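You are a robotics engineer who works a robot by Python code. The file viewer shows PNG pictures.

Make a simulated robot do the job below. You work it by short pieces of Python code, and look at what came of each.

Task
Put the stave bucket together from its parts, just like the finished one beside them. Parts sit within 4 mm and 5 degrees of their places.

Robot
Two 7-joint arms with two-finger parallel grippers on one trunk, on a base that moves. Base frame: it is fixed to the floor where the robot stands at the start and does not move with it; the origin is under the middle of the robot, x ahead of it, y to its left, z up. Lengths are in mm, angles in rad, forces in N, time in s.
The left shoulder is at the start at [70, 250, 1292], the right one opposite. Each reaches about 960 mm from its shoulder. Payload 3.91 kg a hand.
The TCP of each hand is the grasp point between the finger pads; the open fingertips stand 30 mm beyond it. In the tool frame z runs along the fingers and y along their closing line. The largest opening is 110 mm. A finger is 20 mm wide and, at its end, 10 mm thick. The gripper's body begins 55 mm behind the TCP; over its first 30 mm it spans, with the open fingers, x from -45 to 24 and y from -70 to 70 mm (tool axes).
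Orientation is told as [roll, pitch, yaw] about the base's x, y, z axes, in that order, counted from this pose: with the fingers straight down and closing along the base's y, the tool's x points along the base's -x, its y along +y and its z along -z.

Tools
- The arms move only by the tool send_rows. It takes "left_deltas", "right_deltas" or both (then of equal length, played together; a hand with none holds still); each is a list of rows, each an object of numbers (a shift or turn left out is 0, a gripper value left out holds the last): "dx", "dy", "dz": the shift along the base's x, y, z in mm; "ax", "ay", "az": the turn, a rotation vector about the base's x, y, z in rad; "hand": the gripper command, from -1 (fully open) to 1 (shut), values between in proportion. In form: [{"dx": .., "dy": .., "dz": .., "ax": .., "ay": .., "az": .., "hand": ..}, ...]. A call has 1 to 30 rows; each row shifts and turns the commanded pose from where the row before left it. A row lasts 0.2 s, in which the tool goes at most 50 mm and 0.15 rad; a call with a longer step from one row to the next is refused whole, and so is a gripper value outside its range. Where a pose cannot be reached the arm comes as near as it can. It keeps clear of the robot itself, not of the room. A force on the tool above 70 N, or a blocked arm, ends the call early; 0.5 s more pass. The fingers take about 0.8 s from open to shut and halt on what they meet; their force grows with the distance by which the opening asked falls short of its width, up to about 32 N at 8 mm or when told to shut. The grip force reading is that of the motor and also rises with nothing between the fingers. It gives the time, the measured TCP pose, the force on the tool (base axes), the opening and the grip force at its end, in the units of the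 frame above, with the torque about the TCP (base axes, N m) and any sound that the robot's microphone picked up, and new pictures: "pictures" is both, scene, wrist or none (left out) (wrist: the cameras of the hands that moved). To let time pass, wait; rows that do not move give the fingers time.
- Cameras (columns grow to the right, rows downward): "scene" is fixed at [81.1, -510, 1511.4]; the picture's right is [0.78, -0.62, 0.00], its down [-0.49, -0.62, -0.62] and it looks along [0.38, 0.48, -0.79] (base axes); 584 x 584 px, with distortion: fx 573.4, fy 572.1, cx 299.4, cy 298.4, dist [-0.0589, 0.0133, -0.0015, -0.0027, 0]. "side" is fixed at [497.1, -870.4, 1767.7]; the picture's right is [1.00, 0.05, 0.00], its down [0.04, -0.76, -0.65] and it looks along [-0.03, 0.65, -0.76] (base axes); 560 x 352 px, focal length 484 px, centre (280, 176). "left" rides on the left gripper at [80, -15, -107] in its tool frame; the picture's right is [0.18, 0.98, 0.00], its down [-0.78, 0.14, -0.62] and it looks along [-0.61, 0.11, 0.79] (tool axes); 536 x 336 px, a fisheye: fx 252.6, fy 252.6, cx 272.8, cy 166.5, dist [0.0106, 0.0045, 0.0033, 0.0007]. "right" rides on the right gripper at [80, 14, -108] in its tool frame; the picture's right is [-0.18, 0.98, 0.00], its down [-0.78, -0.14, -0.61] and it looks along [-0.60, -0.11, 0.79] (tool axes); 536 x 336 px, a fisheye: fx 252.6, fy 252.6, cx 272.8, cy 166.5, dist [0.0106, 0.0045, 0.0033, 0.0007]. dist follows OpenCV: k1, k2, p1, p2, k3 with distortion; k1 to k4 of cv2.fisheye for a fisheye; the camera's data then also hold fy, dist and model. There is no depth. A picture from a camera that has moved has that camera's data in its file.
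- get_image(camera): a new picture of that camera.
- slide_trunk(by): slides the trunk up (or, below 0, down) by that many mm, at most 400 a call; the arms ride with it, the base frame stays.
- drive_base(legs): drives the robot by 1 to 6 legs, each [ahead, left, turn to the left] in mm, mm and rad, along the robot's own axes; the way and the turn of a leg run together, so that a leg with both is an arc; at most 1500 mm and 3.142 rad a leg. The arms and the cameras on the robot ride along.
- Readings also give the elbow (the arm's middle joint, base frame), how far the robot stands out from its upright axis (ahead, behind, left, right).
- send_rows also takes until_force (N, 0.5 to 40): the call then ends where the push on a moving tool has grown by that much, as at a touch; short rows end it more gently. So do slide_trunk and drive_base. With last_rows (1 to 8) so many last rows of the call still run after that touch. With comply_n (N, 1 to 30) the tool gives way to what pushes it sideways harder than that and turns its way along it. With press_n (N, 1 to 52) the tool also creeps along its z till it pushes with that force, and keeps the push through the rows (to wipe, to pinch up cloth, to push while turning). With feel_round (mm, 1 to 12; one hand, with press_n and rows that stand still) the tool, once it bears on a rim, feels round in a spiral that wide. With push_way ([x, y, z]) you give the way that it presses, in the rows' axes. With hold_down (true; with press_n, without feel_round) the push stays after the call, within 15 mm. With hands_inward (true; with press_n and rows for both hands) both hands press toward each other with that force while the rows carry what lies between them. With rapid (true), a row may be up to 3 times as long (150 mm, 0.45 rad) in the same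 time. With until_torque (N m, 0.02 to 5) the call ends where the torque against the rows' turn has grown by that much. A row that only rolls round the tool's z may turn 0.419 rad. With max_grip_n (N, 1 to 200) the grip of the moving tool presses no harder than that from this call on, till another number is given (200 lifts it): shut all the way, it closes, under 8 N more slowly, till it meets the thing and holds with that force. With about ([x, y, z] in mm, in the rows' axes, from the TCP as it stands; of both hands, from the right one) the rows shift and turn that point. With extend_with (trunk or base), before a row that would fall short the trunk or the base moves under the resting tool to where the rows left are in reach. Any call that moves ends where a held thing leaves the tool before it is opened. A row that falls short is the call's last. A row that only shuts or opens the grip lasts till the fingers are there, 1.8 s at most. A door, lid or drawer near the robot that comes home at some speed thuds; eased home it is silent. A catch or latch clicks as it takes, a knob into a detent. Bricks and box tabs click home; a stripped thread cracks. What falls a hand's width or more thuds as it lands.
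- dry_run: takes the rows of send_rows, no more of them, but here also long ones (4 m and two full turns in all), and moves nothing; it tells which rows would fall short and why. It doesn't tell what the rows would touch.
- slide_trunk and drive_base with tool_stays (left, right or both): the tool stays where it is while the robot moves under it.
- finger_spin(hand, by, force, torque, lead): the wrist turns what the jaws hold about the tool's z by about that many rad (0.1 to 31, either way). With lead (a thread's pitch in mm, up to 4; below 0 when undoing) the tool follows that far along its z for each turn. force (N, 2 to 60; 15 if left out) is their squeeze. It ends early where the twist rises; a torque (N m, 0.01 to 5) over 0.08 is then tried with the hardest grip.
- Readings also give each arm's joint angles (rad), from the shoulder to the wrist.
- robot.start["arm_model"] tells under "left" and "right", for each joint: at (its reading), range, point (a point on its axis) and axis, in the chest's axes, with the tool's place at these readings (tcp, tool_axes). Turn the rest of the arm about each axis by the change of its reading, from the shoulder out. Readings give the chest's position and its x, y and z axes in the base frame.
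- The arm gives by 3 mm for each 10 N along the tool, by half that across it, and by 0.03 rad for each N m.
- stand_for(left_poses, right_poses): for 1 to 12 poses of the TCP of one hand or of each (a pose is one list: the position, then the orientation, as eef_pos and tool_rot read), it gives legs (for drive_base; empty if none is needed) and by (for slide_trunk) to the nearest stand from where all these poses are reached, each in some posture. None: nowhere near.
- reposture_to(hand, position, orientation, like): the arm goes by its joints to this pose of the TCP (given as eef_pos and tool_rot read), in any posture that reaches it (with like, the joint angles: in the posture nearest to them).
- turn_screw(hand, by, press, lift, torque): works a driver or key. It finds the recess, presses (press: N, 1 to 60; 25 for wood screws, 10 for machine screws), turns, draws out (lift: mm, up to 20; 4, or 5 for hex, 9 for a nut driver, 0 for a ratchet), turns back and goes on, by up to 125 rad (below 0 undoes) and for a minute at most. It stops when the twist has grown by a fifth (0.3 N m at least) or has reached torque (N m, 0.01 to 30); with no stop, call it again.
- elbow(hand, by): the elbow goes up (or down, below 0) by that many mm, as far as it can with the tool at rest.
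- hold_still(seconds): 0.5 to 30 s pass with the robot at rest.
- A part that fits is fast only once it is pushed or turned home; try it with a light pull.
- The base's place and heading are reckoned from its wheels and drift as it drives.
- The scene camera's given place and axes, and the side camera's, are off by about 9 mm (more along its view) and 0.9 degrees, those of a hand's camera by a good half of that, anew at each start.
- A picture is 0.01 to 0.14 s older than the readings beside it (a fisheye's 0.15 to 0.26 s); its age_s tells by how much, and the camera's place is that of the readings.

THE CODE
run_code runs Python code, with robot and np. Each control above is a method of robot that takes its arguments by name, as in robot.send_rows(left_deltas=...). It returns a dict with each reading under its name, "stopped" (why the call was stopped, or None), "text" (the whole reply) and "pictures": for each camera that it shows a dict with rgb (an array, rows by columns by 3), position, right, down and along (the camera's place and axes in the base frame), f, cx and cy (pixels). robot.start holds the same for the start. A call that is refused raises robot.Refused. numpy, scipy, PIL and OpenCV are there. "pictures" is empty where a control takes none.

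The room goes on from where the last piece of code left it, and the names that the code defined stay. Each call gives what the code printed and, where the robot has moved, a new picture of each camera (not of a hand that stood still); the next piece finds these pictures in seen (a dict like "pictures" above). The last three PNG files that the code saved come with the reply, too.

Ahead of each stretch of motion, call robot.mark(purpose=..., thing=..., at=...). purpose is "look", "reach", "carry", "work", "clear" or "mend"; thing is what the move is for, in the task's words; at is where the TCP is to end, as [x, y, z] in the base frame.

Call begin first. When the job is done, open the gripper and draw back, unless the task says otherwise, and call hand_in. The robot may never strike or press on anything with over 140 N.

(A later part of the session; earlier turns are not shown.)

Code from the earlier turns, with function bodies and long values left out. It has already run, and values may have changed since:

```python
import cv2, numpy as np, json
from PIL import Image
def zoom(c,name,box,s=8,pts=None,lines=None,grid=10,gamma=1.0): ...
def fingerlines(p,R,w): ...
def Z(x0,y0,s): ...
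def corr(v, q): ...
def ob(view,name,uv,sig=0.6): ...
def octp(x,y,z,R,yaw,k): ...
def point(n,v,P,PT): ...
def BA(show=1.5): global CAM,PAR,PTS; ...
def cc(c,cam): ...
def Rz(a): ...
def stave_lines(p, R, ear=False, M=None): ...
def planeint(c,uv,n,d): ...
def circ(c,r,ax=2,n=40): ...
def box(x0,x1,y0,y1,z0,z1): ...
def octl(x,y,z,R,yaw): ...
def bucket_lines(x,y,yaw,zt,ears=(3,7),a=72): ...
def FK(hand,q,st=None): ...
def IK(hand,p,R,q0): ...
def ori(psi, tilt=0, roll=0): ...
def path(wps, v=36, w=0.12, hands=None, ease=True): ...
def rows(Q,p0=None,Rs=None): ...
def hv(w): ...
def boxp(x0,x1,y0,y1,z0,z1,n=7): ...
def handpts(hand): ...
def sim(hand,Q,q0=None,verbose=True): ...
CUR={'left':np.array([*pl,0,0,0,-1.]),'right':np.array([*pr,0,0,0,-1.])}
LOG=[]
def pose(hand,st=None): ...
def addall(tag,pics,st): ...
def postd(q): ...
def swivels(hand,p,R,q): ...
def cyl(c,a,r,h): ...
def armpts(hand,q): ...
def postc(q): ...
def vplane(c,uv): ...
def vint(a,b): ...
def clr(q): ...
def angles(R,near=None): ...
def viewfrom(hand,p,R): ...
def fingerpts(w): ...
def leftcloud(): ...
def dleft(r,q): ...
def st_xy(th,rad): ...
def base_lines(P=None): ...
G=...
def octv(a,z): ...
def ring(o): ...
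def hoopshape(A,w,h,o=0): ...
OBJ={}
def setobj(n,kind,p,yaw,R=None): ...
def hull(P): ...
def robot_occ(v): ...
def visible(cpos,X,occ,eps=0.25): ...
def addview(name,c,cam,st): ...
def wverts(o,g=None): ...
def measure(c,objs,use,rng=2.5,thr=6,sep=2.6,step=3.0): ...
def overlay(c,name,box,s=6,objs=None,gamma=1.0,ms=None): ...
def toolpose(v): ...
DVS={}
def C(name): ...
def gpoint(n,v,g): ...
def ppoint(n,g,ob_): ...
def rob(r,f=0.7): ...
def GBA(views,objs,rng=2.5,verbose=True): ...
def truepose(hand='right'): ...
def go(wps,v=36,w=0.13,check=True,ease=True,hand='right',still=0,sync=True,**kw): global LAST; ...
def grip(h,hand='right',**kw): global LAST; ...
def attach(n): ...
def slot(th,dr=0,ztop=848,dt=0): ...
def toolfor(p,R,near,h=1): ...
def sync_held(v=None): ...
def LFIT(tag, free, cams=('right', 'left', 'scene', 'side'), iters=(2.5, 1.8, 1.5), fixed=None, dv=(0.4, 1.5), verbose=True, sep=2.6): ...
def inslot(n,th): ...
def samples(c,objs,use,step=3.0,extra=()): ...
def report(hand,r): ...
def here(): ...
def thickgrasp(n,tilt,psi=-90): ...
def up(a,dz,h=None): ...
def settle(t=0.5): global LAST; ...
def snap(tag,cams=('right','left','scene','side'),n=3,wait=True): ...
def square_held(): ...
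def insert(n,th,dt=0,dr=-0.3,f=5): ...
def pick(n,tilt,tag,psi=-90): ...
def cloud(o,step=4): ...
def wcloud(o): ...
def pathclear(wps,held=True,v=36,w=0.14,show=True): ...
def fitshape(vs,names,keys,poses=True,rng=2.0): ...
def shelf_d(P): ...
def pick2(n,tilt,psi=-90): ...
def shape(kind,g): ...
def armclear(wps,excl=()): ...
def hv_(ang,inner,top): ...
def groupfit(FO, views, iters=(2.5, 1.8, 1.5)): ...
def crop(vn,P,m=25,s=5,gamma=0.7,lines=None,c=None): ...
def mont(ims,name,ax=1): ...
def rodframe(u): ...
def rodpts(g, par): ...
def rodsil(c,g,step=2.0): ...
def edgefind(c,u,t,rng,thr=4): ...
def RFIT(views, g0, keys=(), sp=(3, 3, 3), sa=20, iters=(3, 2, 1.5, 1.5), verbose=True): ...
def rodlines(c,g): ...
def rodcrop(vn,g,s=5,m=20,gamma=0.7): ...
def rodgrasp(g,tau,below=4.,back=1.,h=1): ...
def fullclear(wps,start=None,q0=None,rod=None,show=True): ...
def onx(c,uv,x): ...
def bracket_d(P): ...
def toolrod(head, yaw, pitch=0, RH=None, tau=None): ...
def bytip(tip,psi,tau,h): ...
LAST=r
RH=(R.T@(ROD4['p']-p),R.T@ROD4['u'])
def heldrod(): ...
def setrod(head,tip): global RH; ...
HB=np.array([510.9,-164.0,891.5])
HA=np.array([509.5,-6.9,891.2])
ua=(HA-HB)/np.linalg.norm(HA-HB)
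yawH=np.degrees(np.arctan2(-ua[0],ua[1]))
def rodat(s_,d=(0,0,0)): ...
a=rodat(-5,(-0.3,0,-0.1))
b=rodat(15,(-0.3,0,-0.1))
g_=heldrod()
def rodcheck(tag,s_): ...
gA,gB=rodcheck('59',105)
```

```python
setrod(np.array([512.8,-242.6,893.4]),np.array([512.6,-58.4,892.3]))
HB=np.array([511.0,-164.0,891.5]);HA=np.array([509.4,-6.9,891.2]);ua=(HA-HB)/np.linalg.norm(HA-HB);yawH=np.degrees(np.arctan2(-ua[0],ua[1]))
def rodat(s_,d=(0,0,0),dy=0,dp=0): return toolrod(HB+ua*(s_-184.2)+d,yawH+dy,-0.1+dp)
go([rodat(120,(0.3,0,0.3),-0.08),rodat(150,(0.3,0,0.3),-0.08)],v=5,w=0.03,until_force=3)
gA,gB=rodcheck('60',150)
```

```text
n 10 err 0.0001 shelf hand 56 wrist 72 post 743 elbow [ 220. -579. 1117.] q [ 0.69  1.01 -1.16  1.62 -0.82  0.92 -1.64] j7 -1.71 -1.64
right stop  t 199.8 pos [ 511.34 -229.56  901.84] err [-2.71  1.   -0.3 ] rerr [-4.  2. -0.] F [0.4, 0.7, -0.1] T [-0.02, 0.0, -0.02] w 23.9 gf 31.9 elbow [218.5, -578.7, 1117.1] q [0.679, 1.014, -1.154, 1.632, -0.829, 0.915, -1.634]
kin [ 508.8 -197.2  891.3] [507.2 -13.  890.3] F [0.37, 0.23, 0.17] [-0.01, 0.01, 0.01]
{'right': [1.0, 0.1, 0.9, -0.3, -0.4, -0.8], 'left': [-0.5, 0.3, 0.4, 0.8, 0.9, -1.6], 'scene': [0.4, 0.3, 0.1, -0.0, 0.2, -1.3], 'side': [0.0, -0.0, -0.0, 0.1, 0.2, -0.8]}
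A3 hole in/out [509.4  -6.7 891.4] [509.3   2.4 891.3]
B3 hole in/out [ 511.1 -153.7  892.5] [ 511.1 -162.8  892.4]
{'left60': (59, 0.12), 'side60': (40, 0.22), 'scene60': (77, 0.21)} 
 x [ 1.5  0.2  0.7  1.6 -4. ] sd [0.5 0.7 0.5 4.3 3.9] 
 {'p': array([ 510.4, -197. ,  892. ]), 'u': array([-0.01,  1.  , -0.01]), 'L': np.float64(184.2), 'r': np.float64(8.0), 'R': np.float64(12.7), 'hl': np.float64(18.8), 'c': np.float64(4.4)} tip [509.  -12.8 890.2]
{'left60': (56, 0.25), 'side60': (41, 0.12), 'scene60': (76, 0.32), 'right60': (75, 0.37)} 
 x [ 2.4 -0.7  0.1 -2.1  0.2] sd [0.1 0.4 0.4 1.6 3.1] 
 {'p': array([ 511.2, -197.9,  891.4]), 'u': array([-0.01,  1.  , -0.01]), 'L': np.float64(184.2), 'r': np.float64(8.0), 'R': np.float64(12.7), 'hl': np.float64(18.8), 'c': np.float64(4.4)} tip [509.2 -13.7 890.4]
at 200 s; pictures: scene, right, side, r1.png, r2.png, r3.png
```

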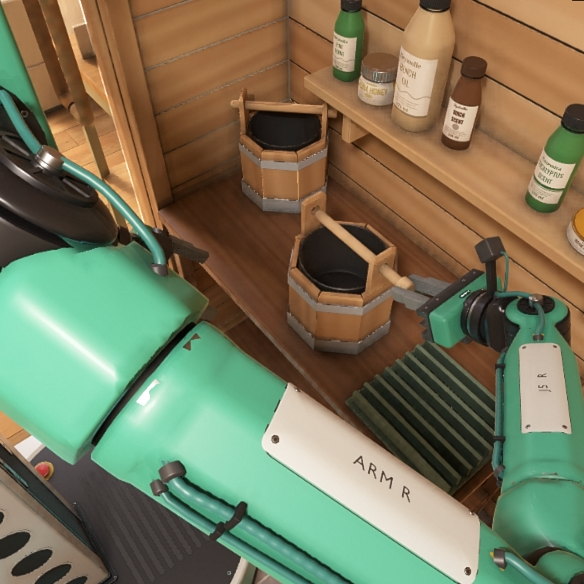

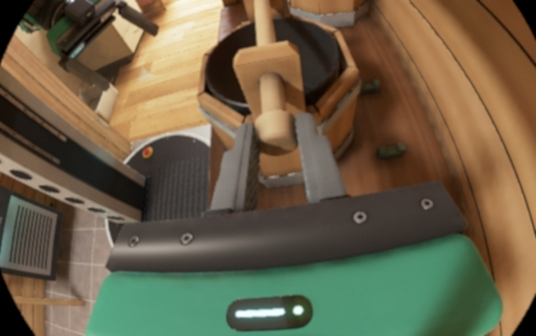

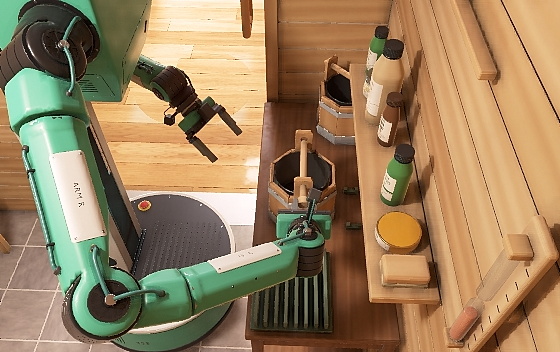

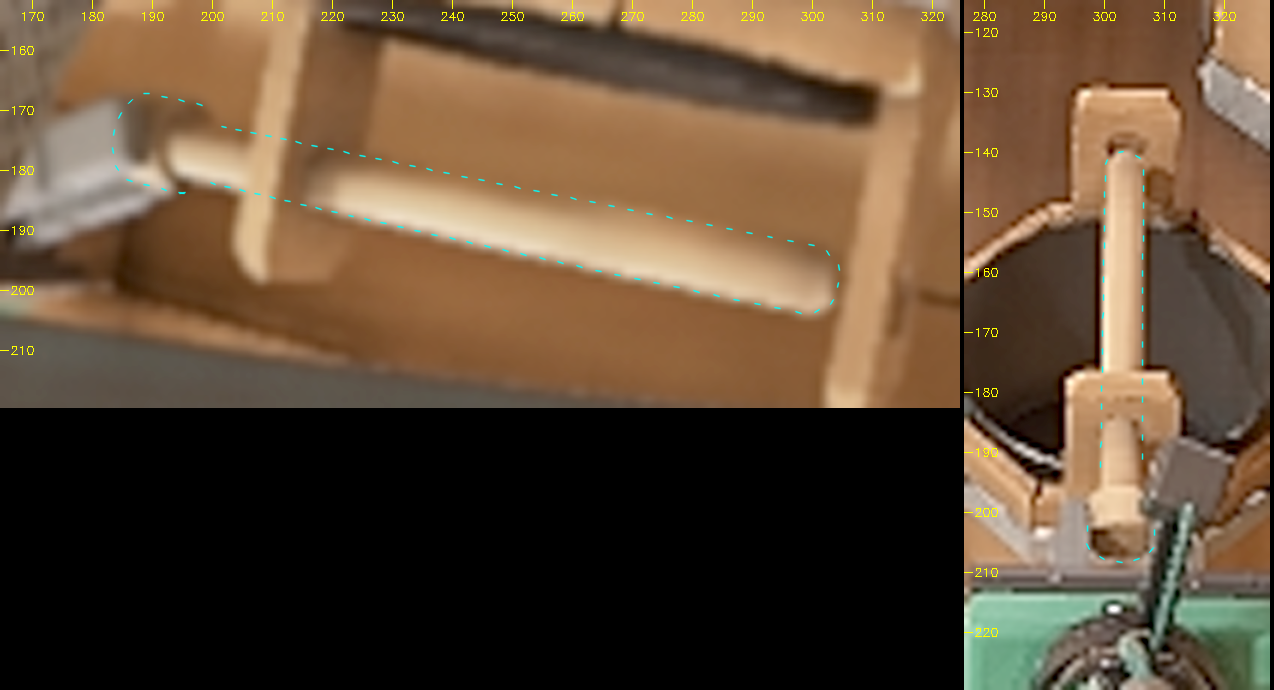

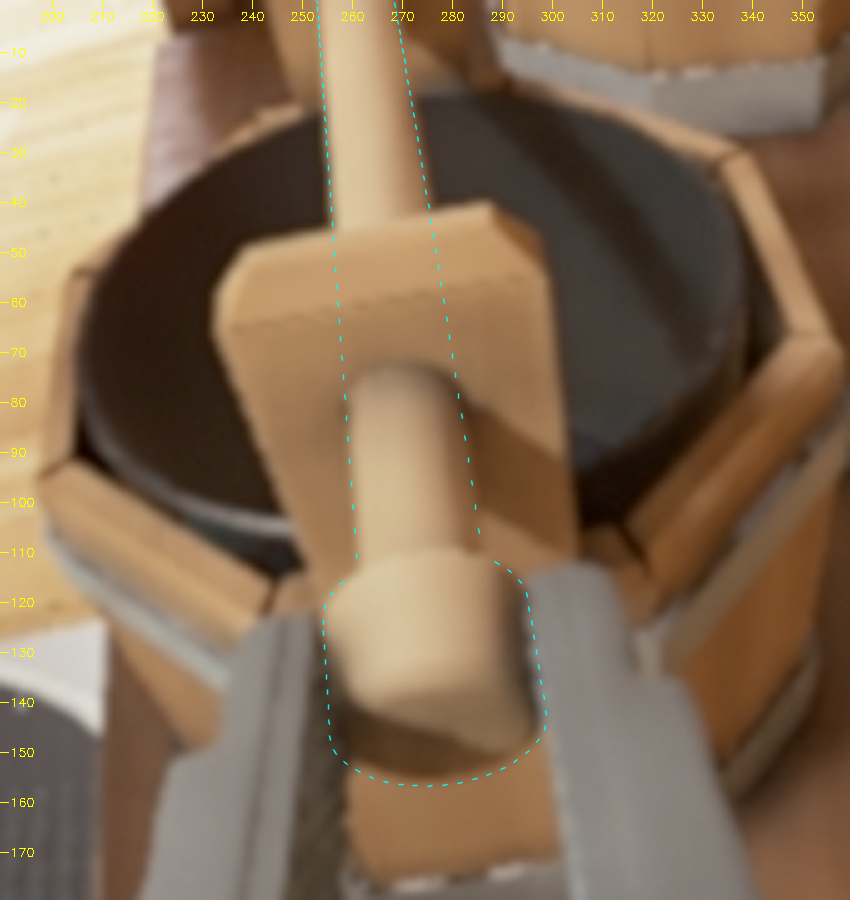

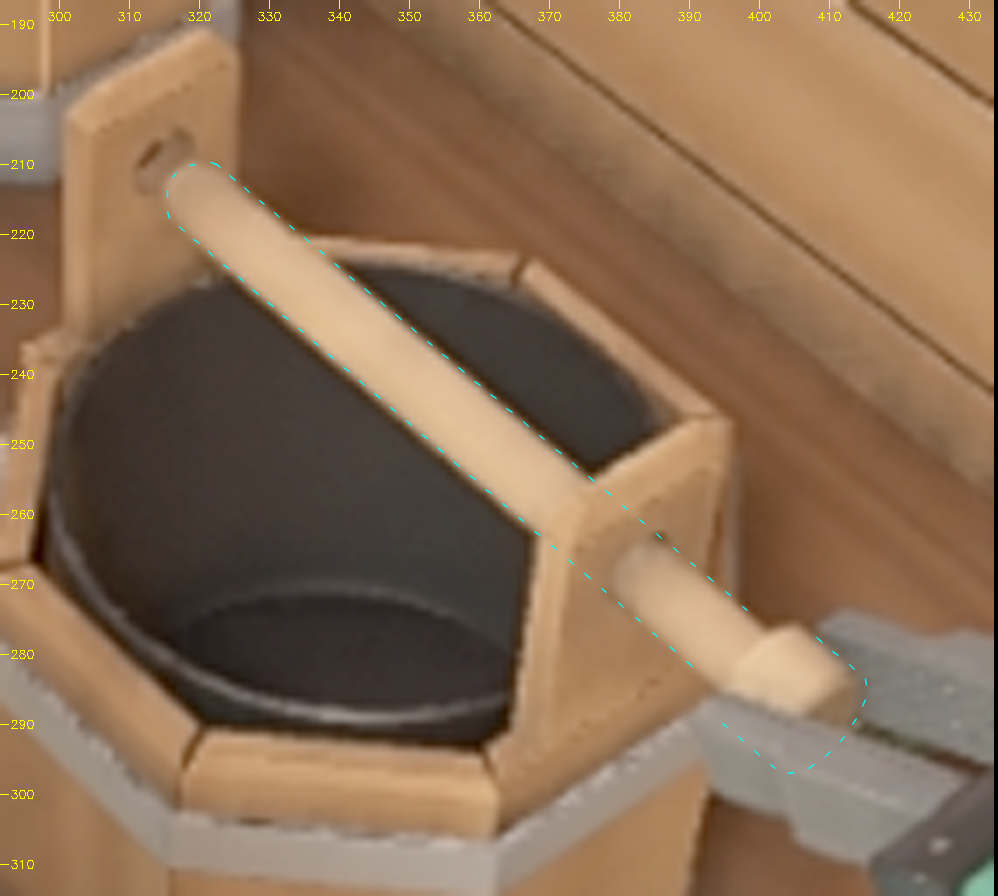

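```python
def step(d,ax=0,az=0): return dict(dx=float(d[0]),dy=float(d[1]),dz=float(d[2]),ax=float(ax),az=float(az))
rw=[step(ua*2+[0.1,0,-0.05],0.002),step(ua*2+[0.1,0,-0.05],0.002)]+[step(ua*2.5)]*9+[step(ua*1.6)]*6
r=robot.send_rows(right_deltas=rw,until_force=3);LAST=r;LOG.append(r);CUR['right']=here();report('right',r);print(r['stopped'])
g_=heldrod();print(g_['p'],g_['p']+g_['u']*g_['L'])
```

```text
right stop  t 204.1 pos [ 512.92 -195.66  900.64] err [0. 0. 0.] rerr [-0. -0.  0.] F [-0.9, 0.2, 0.2] T [0.07, 0.01, 0.05] w 23.9 gf 32.2 elbow [233.6, -567.8, 1110.2] q [0.712, 0.969, -1.201, 1.66, -0.864, 0.852, -1.58]
None
[ 510.45 -163.32  890.3 ] [508.53  20.88 889.55]
at 204 s; pictures: scene, right, side
```

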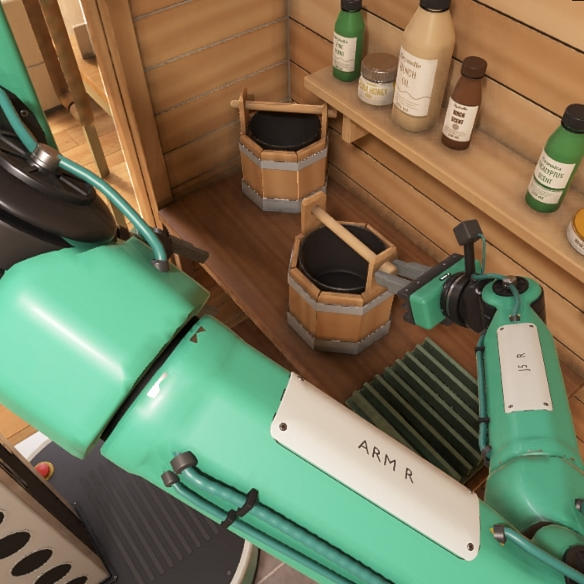

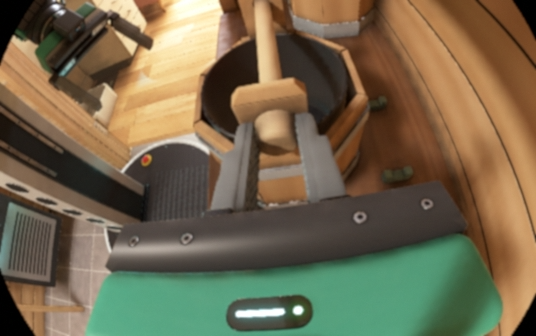

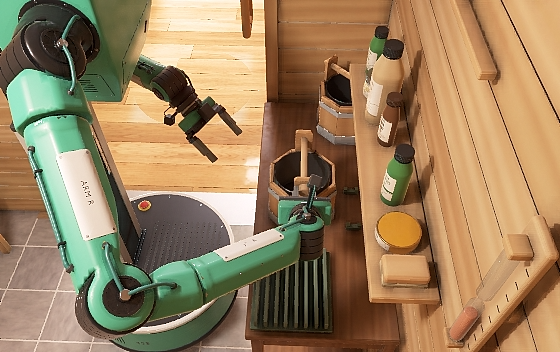

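```python
V=snap('61');g_=heldrod();print(LAST['right_mean force'])
V=LFIT('61',{'A3':(0.6,6),'B3':(0.6,6)},iters=(2.5,1.8,1.5),dv=(0.8,3),verbose=False);print({k:DVS[k+'61'].round(1).tolist() for k in V})
for n in ('A3','B3'):
    o=OBJ[n];print(n,'hole in/out',(o['p']+o['R']@[0,0,G['hole']]).round(1),(o['p']+o['R']@[9.1,0,G['hole']]).round(1))
gB=RFIT({'left61':[(30,145),(172,200)],'side61':[(45,150)],'scene61':[(45,145)],'right61':[(45,140)]},g_,sp=(1,1,1),sa=10)
zoom(C('left61'),'/tmp/r1.png',(180,150,340,225),7,lines=rodlines(C('left61'),gB),gamma=0.8)
overlay(C('right61'),'/tmp/r2.png',(200,50,350,190),7,gamma=0.8)
zoom(C('right61'),'/tmp/r3.png',(220,70,330,170),9,gamma=0.8)
```

```text
[-0.4, -0.09, 0.02]
{'right': [0.0, -0.7, 0.3, -2.2, 0.5, -1.3], 'left': [-0.5, 0.4, 0.4, 0.8, 0.8, -1.2], 'scene': [0.3, 0.3, 0.1, 0.0, 0.1, -1.0], 'side': [0.0, -0.0, -0.0, -0.5, 0.2, -0.3]}
A3 hole in/out [509.3  -6.5 891.5] [509.3   2.6 891.4]
B3 hole in/out [ 511.2 -153.5  892.5] [ 511.2 -162.6  892.5]
{'left61': (55, 0.26), 'side61': (32, 0.13), 'scene61': (58, 0.3), 'right61': (62, 0.28)} 
 x [0.8 1.4 1.3 5.6 1.3] sd [0.3 0.7 0.4 3.3 3.8] 
 {'p': array([ 511.3, -162. ,  891.7]), 'u': array([-0.01,  1.  , -0.  ]), 'L': np.float64(184.2), 'r': np.float64(8.0), 'R': np.float64(12.7), 'hl': np.float64(18.8), 'c': np.float64(4.4)} tip [510.4  22.2 891.1]
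at 205 s; pictures: scene, side, r1.png, r2.png, r3.png
```

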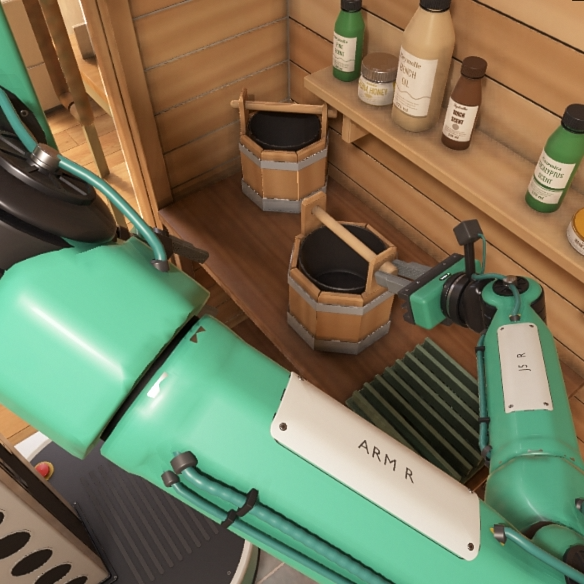

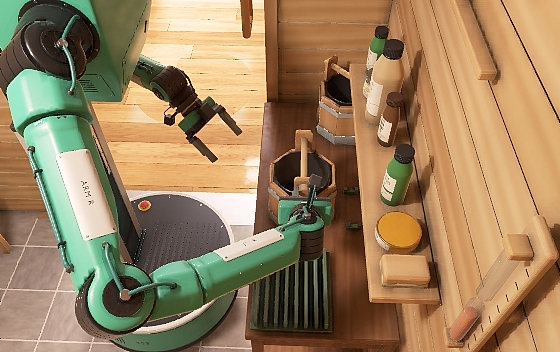

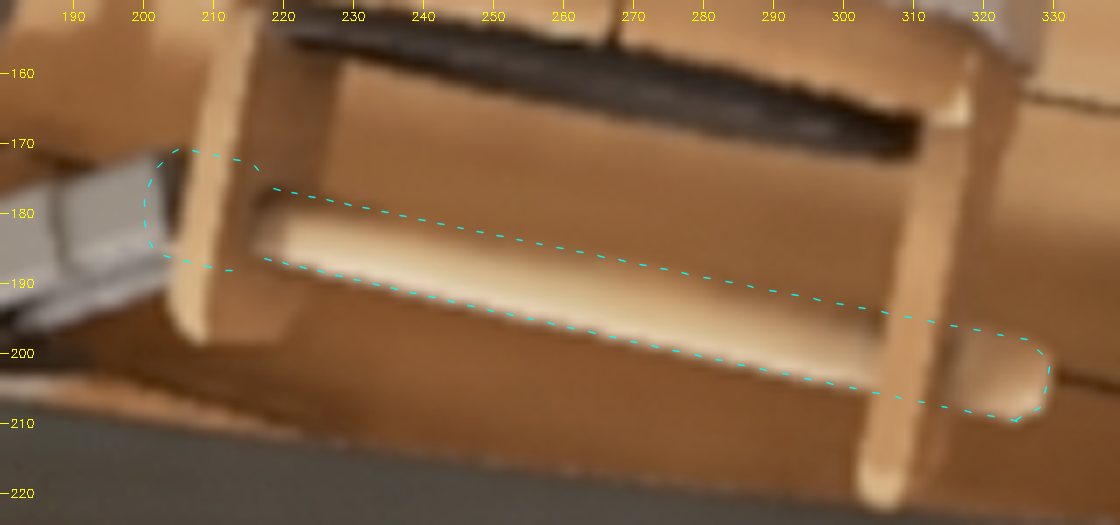

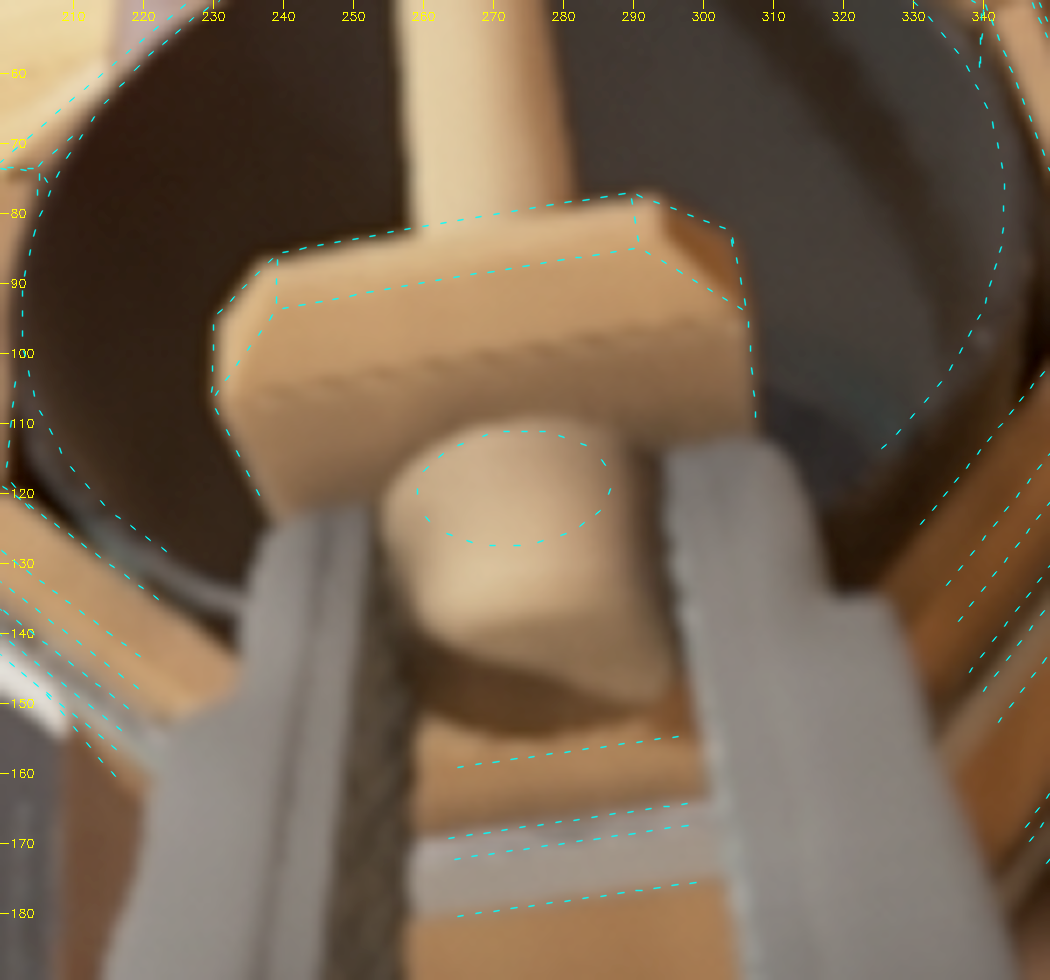

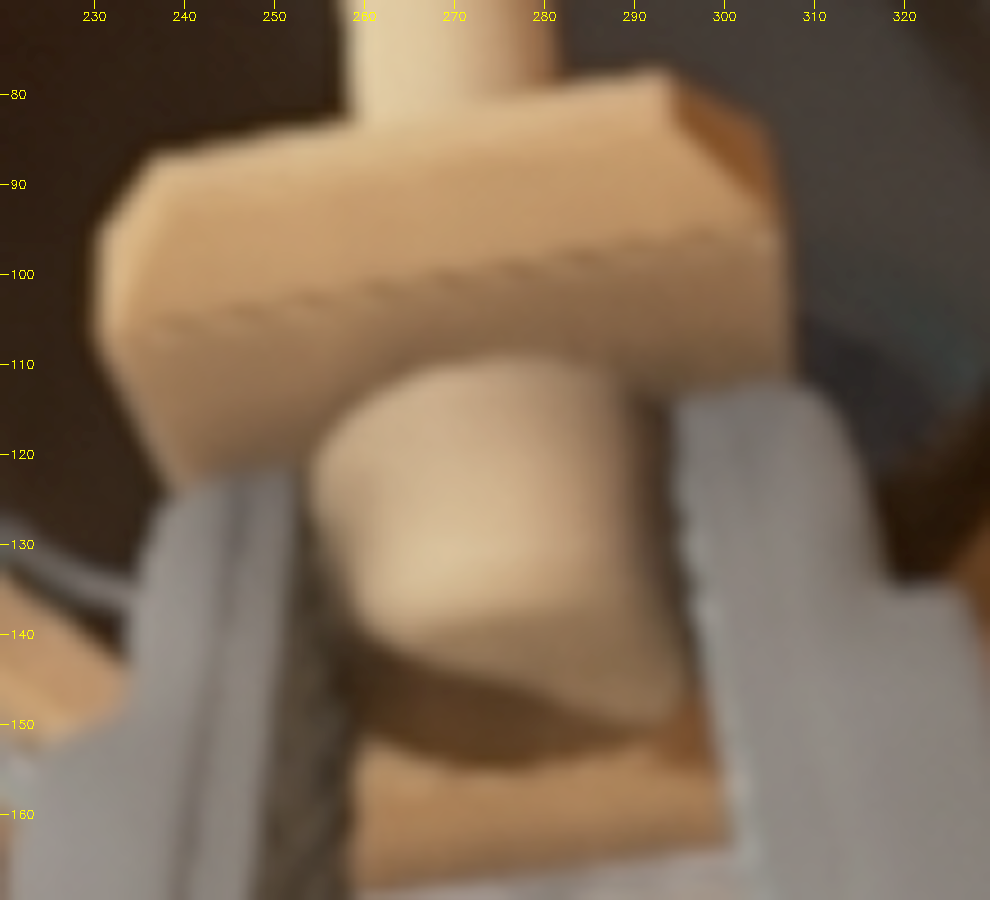

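```python
p0=truepose()[0]
r=robot.send_rows(right_deltas=[step(ua*0.7)]*5,until_force=2);LAST=r;LOG.append(r);CUR['right']=here();report('right',r);print(r['stopped'],truepose()[0]-p0)
V=snap('62');g_=heldrod();print(LAST['right_mean force'])
V=LFIT('62',{'A3':(0.6,6),'B3':(0.6,6),'base':(0.5,3)},iters=(2.5,1.8,1.5),dv=(0.6,2),verbose=False);print({k:DVS[k+'62'].round(1).tolist() for k in V})
for n in ('A3','B3'):
    o=OBJ[n];print(n,'hole in/out',(o['p']+o['R']@[0,0,G['hole']]).round(1),(o['p']+o['R']@[9.1,0,G['hole']]).round(1))
print(OBJ['base']['p'])
gB=RFIT({'left62':[(30,145),(172,200)],'side62':[(45,150)],'scene62':[(45,145)],'right62':[(45,140)]},g_,sp=(1,1,1),sa=10)
```

```text
right stop  t 206.0 pos [ 512.6  -191.08  901.87] err [0. 0. 0.] rerr [-0.  0. -0.] F [0.1, -1.6, -0.4] T [-0.03, -0.01, -0.06] w 23.9 gf 31.8 elbow [231.8, -567.8, 1108.5] q [0.714, 0.969, -1.204, 1.667, -0.873, 0.841, -1.569]
None [-0.41  4.72  1.15]
[0.75, -0.84, -0.57]
{'right': [-0.0, 0.6, 0.3, 0.7, 0.5, -0.3], 'left': [-0.6, 0.3, 0.3, 0.5, 1.7, -1.4], 'scene': [0.2, 0.1, 0.0, 0.4, -0.3, -0.5], 'side': [-0.0, -0.0, 0.0, -0.1, 0.3, -0.1]}
A3 hole in/out [509.2  -5.7 891.5] [509.2   3.4 891.4]
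B3 hole in/out [ 511.1 -152.2  893. ] [ 511.1 -161.3  893. ]
[509.68 -80.47 701.74]
{'left62': (60, 0.23), 'side62': (32, 0.18), 'scene62': (55, 0.38), 'right62': (64, 0.25)} 
 x [0.4 0.1 0.4 5.  2.6] sd [0.3 0.6 0.4 3.3 3.8] 
 {'p': array([ 510.4, -158.6,  892. ]), 'u': array([-0.,  1., -0.]), 'L': np.float64(184.2), 'r': np.float64(8.0), 'R': np.float64(12.7), 'hl': np.float64(18.8), 'c': np.float64(4.4)} tip [509.8  25.6 891.1]
at 207 s; pictures: scene, right, side
```

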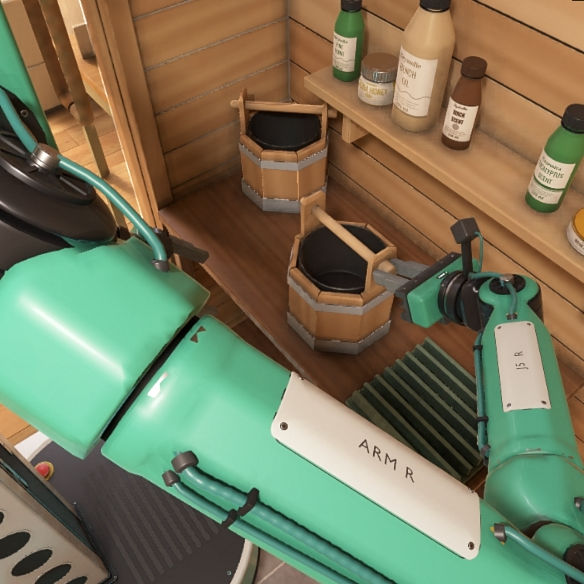

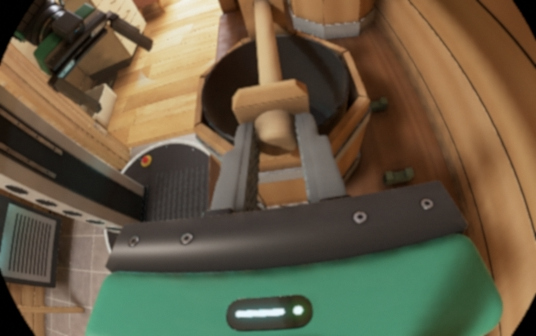

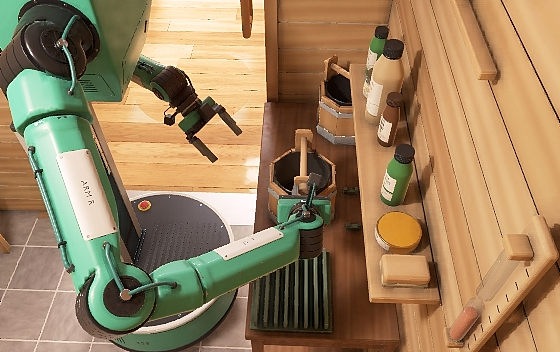

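```python
def fitears(tag,cams=('right','left','scene','side')):
    V=LFIT(tag,{'A3':(1.5,15),'B3':(1.5,15)},iters=(3,2.5,1.8,1.5),dv=(0.5,1.5),verbose=False,cams=cams)
    for n in ('A3','B3'):
        o=OBJ[n];print(tag,n,'top',o['p'].round(1),'hole in/out',(o['p']+o['R']@[0,0,G['hole']]).round(1),(o['p']+o['R']@[9.1,0,G['hole']]).round(1),'foot',(o['p']+o['R']@[0,0,-135]).round(1))
OBJ['base']['p']=np.array([509.55,-79.98,702.08]);OBJ['base']['R']=Rz(np.radians(0.4))
for t in ('58','61','62'): fitears(t)
ims=[]
for t in ('58','61','62'):
    zoom(C('left'+t),'/tmp/_t.bmp',(185,125,340,228),6,gamma=0.8);ims.append(np.array(Image.open('/tmp/_t.bmp')))
mont(ims,'/tmp/r1.png',0)
```

```text
58 A3 top [509.   -7.2 844.9] hole in/out [509.3  -6.9 891.4] [509.3   2.2 891.4] foot [508.3  -8.  709.9]
58 B3 top [ 510.5 -154.4  846.6] hole in/out [ 510.7 -155.1  893.1] [ 510.6 -164.2  893. ] foot [ 510.  -152.6  711.6]
61 A3 top [509.   -7.  845.3] hole in/out [509.3  -6.5 891.9] [509.3   2.6 891.8] foot [508.4  -8.6 710.3]
61 B3 top [ 510.9 -153.2  846.1] hole in/out [ 511.3 -153.7  892.7] [ 511.2 -162.8  892.6] foot [ 509.8 -151.8  711.2]
62 A3 top [509.1  -6.  845. ] hole in/out [509.2  -5.1 891.5] [509.2   4.  891.3] foot [508.7  -8.6 710. ]
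62 B3 top [ 510.8 -151.9  846.5] hole in/out [ 511.1 -151.6  893. ] [ 511.  -160.7  893.1] foot [ 509.9 -153.   711.5]
at 207 s; pictures: r1.png
```

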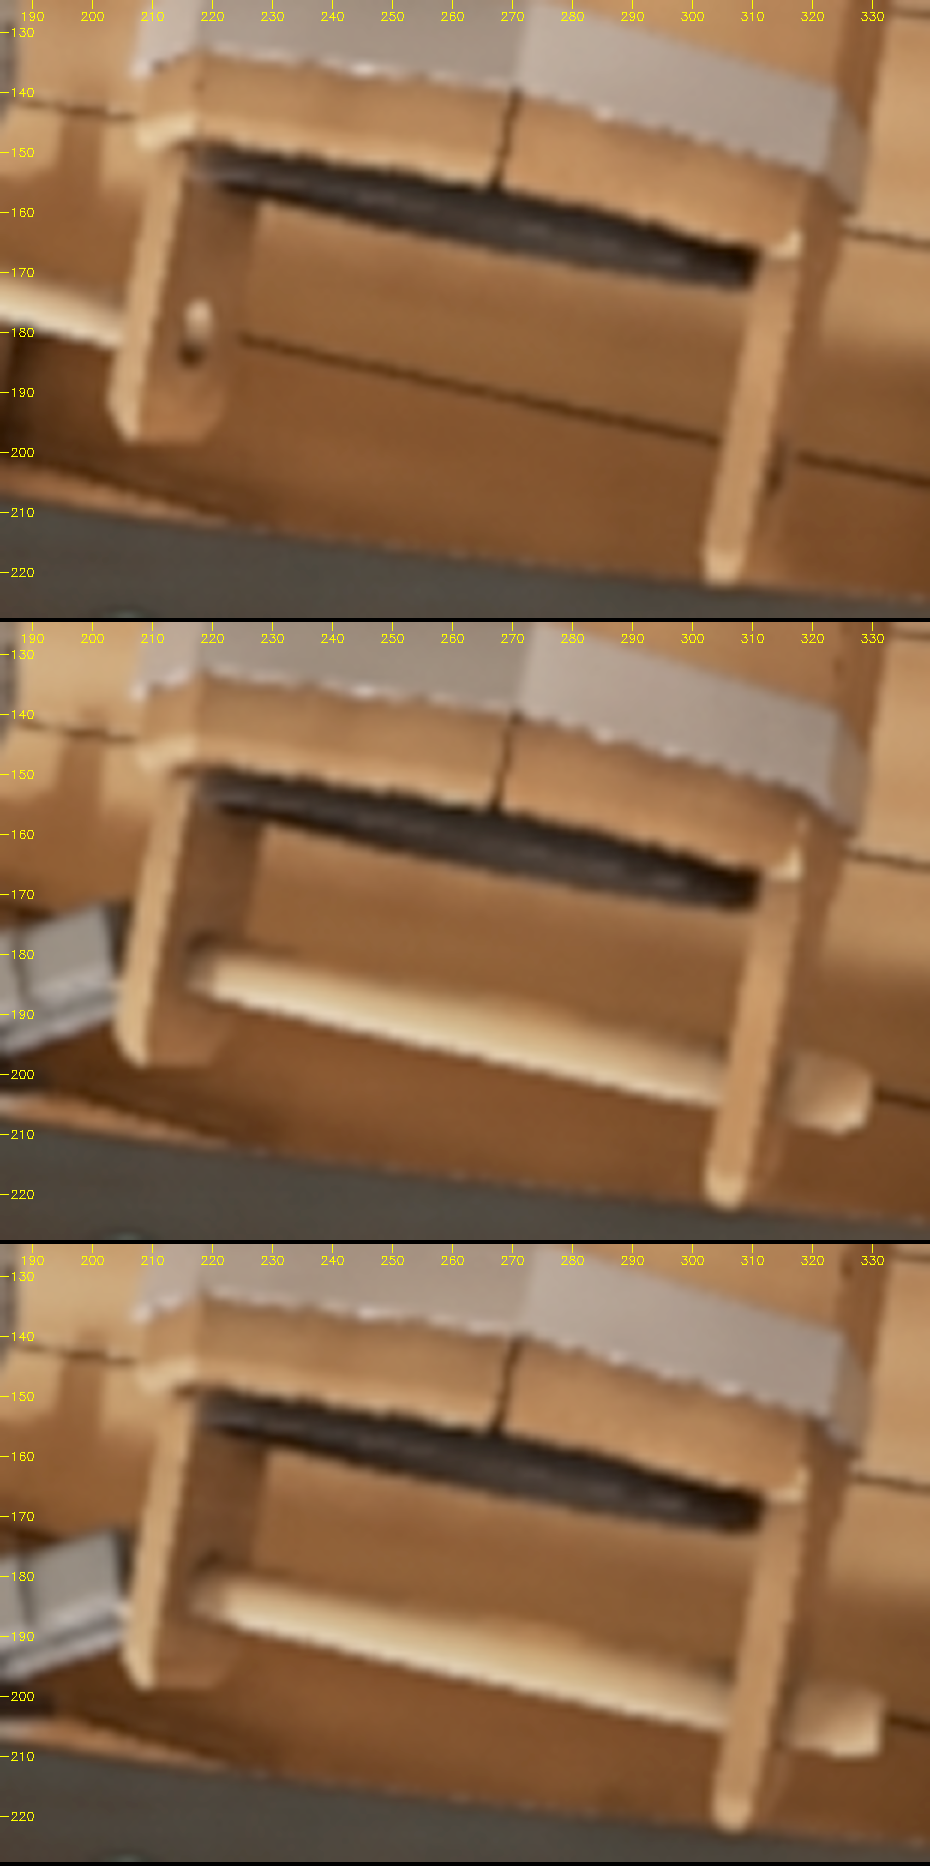

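```python
p0=truepose()[0]
r=robot.send_rows(right_deltas=[step(-ua*0.8+[0,0,-0.15])]*3,until_force=3);LAST=r;LOG.append(r);CUR['right']=here();report('right',r);print(r['stopped'],truepose()[0]-p0)
V=snap('63');g_=heldrod();print(LAST['right_mean force'],g_['p'])
fitears('63')
gB=RFIT({'left63':[(30,145),(172,200)],'side63':[(45,150)],'scene63':[(45,145)],'right63':[(45,140)]},g_,sp=(1,1,1),sa=10)
zoom(C('left63'),'/tmp/r1.png',(180,125,340,228),7,lines=rodlines(C('left63'),gB),gamma=0.8)
```

```text
right stop  t 207.3 pos [ 512.   -191.75  901.09] err [0. 0. 0.] rerr [-0.  0. -0.] F [0.7, 0.6, 0.1] T [0.01, 0.0, -0.01] w 23.9 gf 32.3 elbow [231.8, -567.8, 1108.5] q [0.71, 0.969, -1.203, 1.663, -0.869, 0.846, -1.574]
None [-0.46 -0.73 -0.87]
[-0.03, -0.53, 0.0] [ 509.67 -159.56  890.55]
63 A3 top [509.2  -6.9 845.2] hole in/out [509.3  -6.4 891.7] [509.4   2.7 891.6] foot [508.8  -8.4 710.2]
63 B3 top [ 510.8 -152.   846.4] hole in/out [ 511.  -151.7  892.9] [ 510.9 -160.8  893. ] foot [ 510.2 -153.1  711.4]
{'left63': (57, 0.2), 'side63': (32, 0.16), 'scene63': (56, 0.38), 'right63': (61, 0.21)} 
 x [0.6 0.2 1.  5.2 2.9] sd [0.3 0.5 0.4 3.3 3.8] 
 {'p': array([ 510.3, -159.3,  891.6]), 'u': array([-0.,  1., -0.]), 'L': np.float64(184.2), 'r': np.float64(8.0), 'R': np.float64(12.7), 'hl': np.float64(18.8), 'c': np.float64(4.4)} tip [509.6  24.9 891.2]
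at 208 s; pictures: scene, side, r1.png
```

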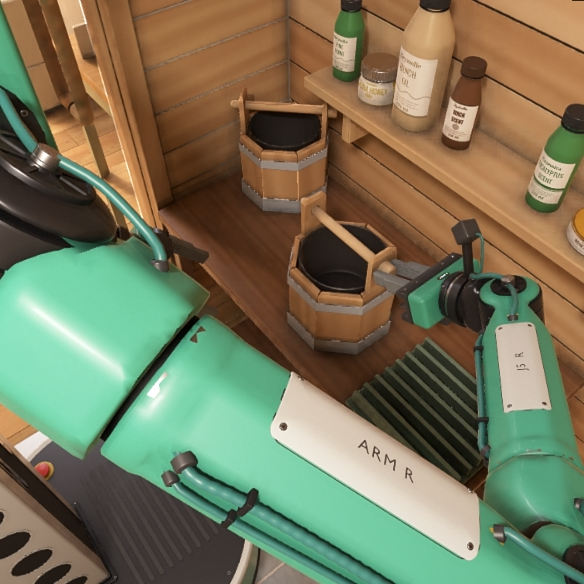

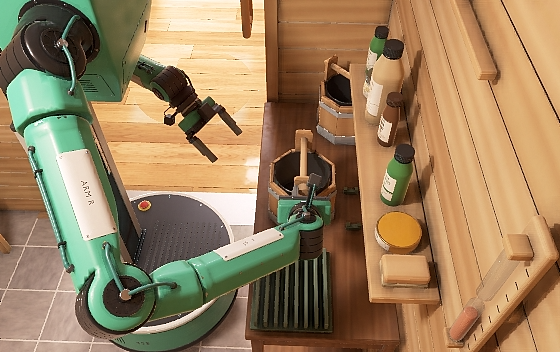

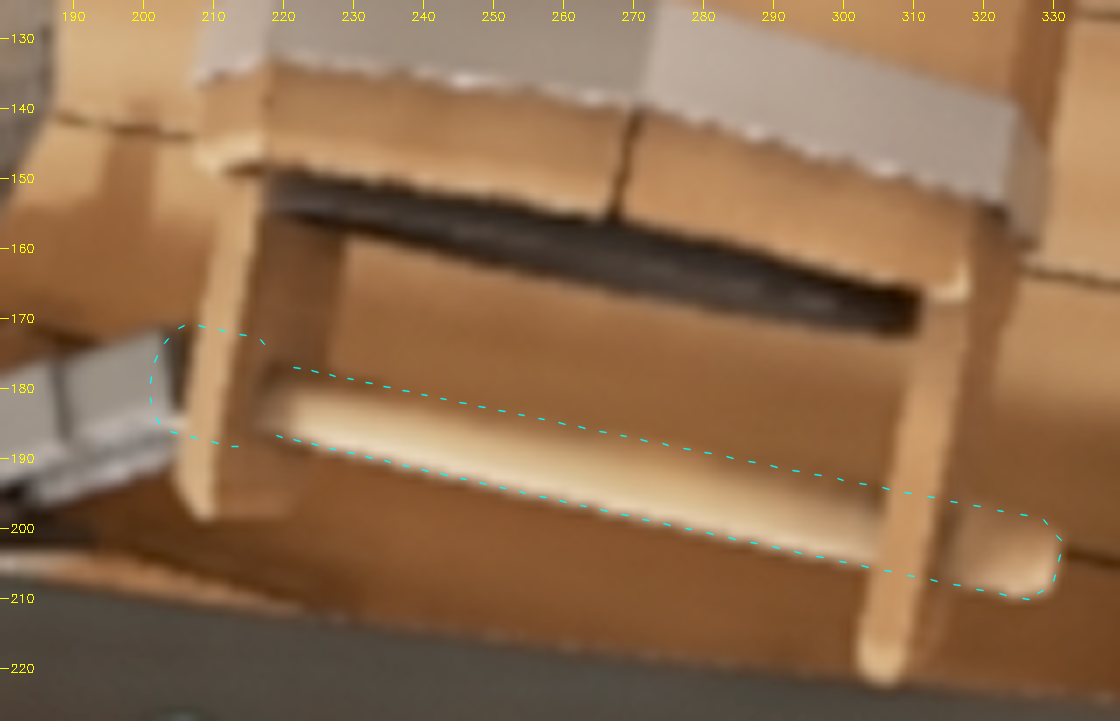

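```python
p0=truepose()[0]
r=robot.send_rows(right_deltas=[step(-ua*0.75)]*2,until_force=3);LAST=r;LOG.append(r);CUR['right']=here();report('right',r);print(r['stopped'],truepose()[0]-p0)
V=snap('64');g_=heldrod();print(LAST['right_mean force'],g_['p'])
fitears('64')
gB=RFIT({'left64':[(30,145),(172,200)],'side64':[(45,150)],'scene64':[(45,145)],'right64':[(45,140)]},g_,sp=(1,1,1),sa=10)
zoom(C('left64'),'/tmp/r1.png',(180,125,340,228),7,lines=rodlines(C('left64'),gB),gamma=0.8)
zoom(C('right64'),'/tmp/r3.png',(220,70,330,170),9,gamma=0.8)
```

```text
right stop  t 208.6 pos [ 512.88 -194.23  900.82] err [0. 0. 0.] rerr [0. 0. 0.] F [0.6, 0.2, 0.0] T [0.05, -0.01, 0.03] w 23.9 gf 31.6 elbow [229.9, -569.6, 1109.5] q [0.71, 0.969, -1.199, 1.658, -0.864, 0.853, -1.58]
None [ 0.8  -2.33 -0.09]
[-0.21, -0.11, -0.17] [ 510.45 -161.85  890.57]
64 A3 top [509.1  -7.2 845.5] hole in/out [509.2  -7.  892. ] [509.2   2.1 892. ] foot [508.6  -7.9 710.5]
64 B3 top [ 510.7 -151.5  846.4] hole in/out [ 511.  -151.9  892.9] [ 510.9 -161.   892.8] foot [ 509.8 -150.1  711.4]
{'left64': (56, 0.18), 'side64': (32, 0.12), 'scene64': (58, 0.28), 'right64': (61, 0.23)} 
 x [ 0.6  0.4  1.   4.  -0.8] sd [0.3 0.5 0.4 3.3 3.7] 
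 {'p': array([ 511.1, -161.4,  891.5]), 'u': array([-0.01,  1.  , -0.  ]), 'L': np.float64(184.2), 'r': np.float64(8.0), 'R': np.float64(12.7), 'hl': np.float64(18.8), 'c': np.float64(4.4)} tip [510.   22.8 891.1]
at 209 s; pictures: scene, side, r1.png, r3.png
```

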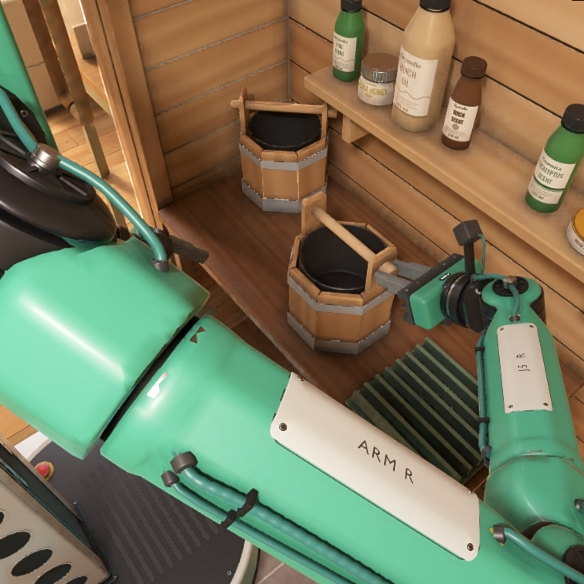

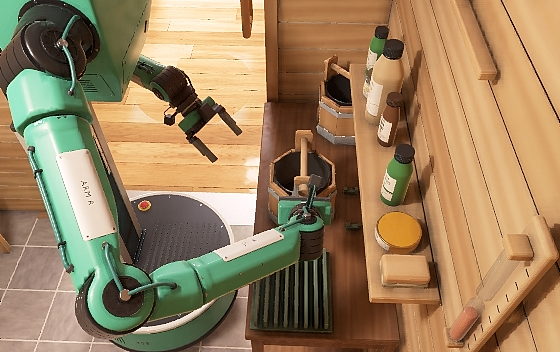

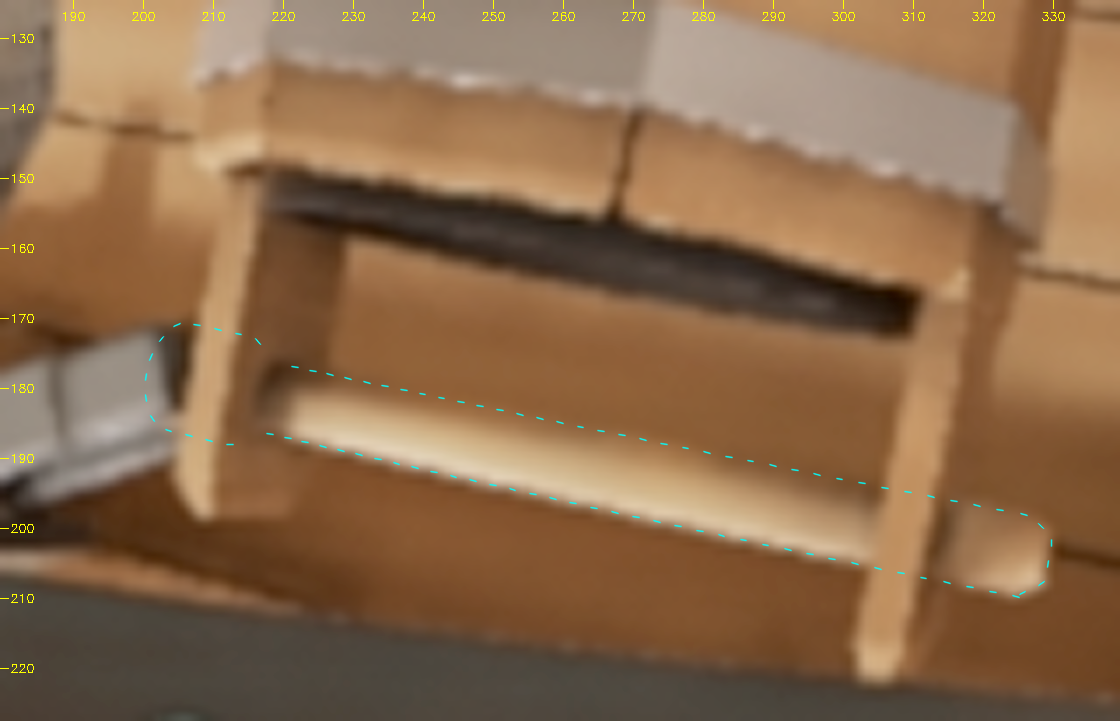

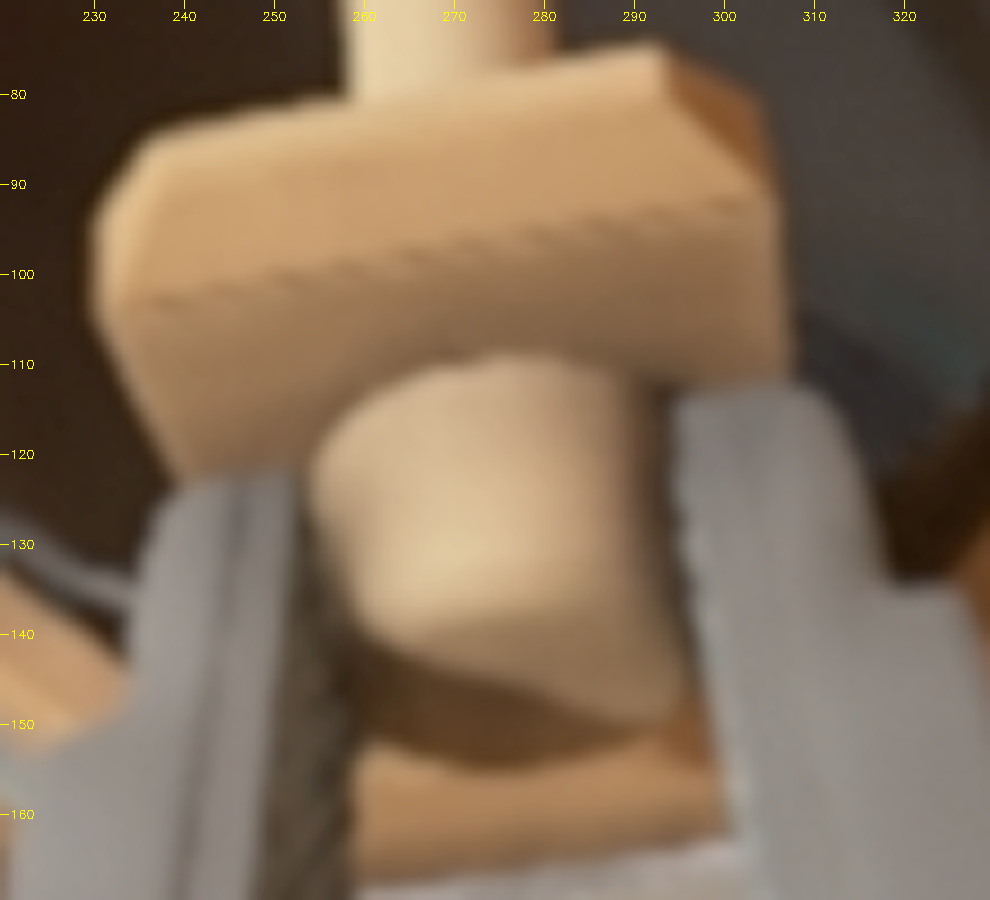

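```python
s=here()
back=[[s[0],s[1]-28,s[2]+6,*s[3:6],hv(70)],[485,-300,950,-92,55,0,-1],[440,-345,985,-95,48,0,-1]]
Q,o,out=fullclear(back)
robot.mark(purpose='clear',thing='handle rod',at=[440,-345,985])
grip(hv(46))
go(back,v=26,w=0.1)
V=snap('65')
for k in ['scene','right']:
    zoom(V[k],f'/tmp/{k}.png',(0,0,V[k]['rgb'].shape[1],V[k]['rgb'].shape[0]),2,grid=50)
zoom(V['left'],'/tmp/left.png',(170,20,530,260),3,grid=50,gamma=0.8)
```

```text
ikerr 0.0 {'hand-obj': 2.0, 'arm-obj': 175.0, 'hand-shelf': 57.0, 'arm-shelf': 77.0, 'bracket': 100.0, 'table': 176.0, 'wall': 172.0, 'left': 222.0, 'rod-obj': 0.0} 
   elbow [ 120. -644. 1245.] q [ 0.75  1.45 -1.17  1.96 -0.92  0.88 -1.43] qmin [ 0.7   0.97 -1.2   1.64 -0.92  0.86 -1.63] qmax [ 0.75  1.45 -1.16  1.96 -0.81  0.93 -1.43]
right stop  t 209.7 pos [ 512.79 -194.01  901.19] err [-0.1   0.22  0.37] rerr [ 1.  1. -0.] F [-0.8, 0.1, 0.4] T [-0.01, -0.02, 0.0] w 45.8 gf 0.0 elbow [229.9, -569.6, 1109.5] q [0.71, 0.969, -1.199, 1.66, -0.864, 0.853, -1.58]
n 9 err 0.0000 shelf hand 57 wrist 74 post 706 elbow [ 120. -644. 1245.] q [ 0.75  1.45 -1.17  1.96 -0.92  0.88 -1.43] j7 -1.63 -1.43
right stop  t 212.0 pos [ 438.67 -344.81  986.33] err [-1.33  0.19  1.33] rerr [-6. -3. -0.] F [0.6, 0.1, -0.1] T [0.01, -0.01, -0.02] w 108.3 gf 0.0 elbow [119.3, -646.7, 1243.7] q [0.71, 1.454, -1.14, 1.962, -0.934, 0.878, -1.429]
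at 212 s; pictures: scene, right, side, scene.png, right.png, left.png
```

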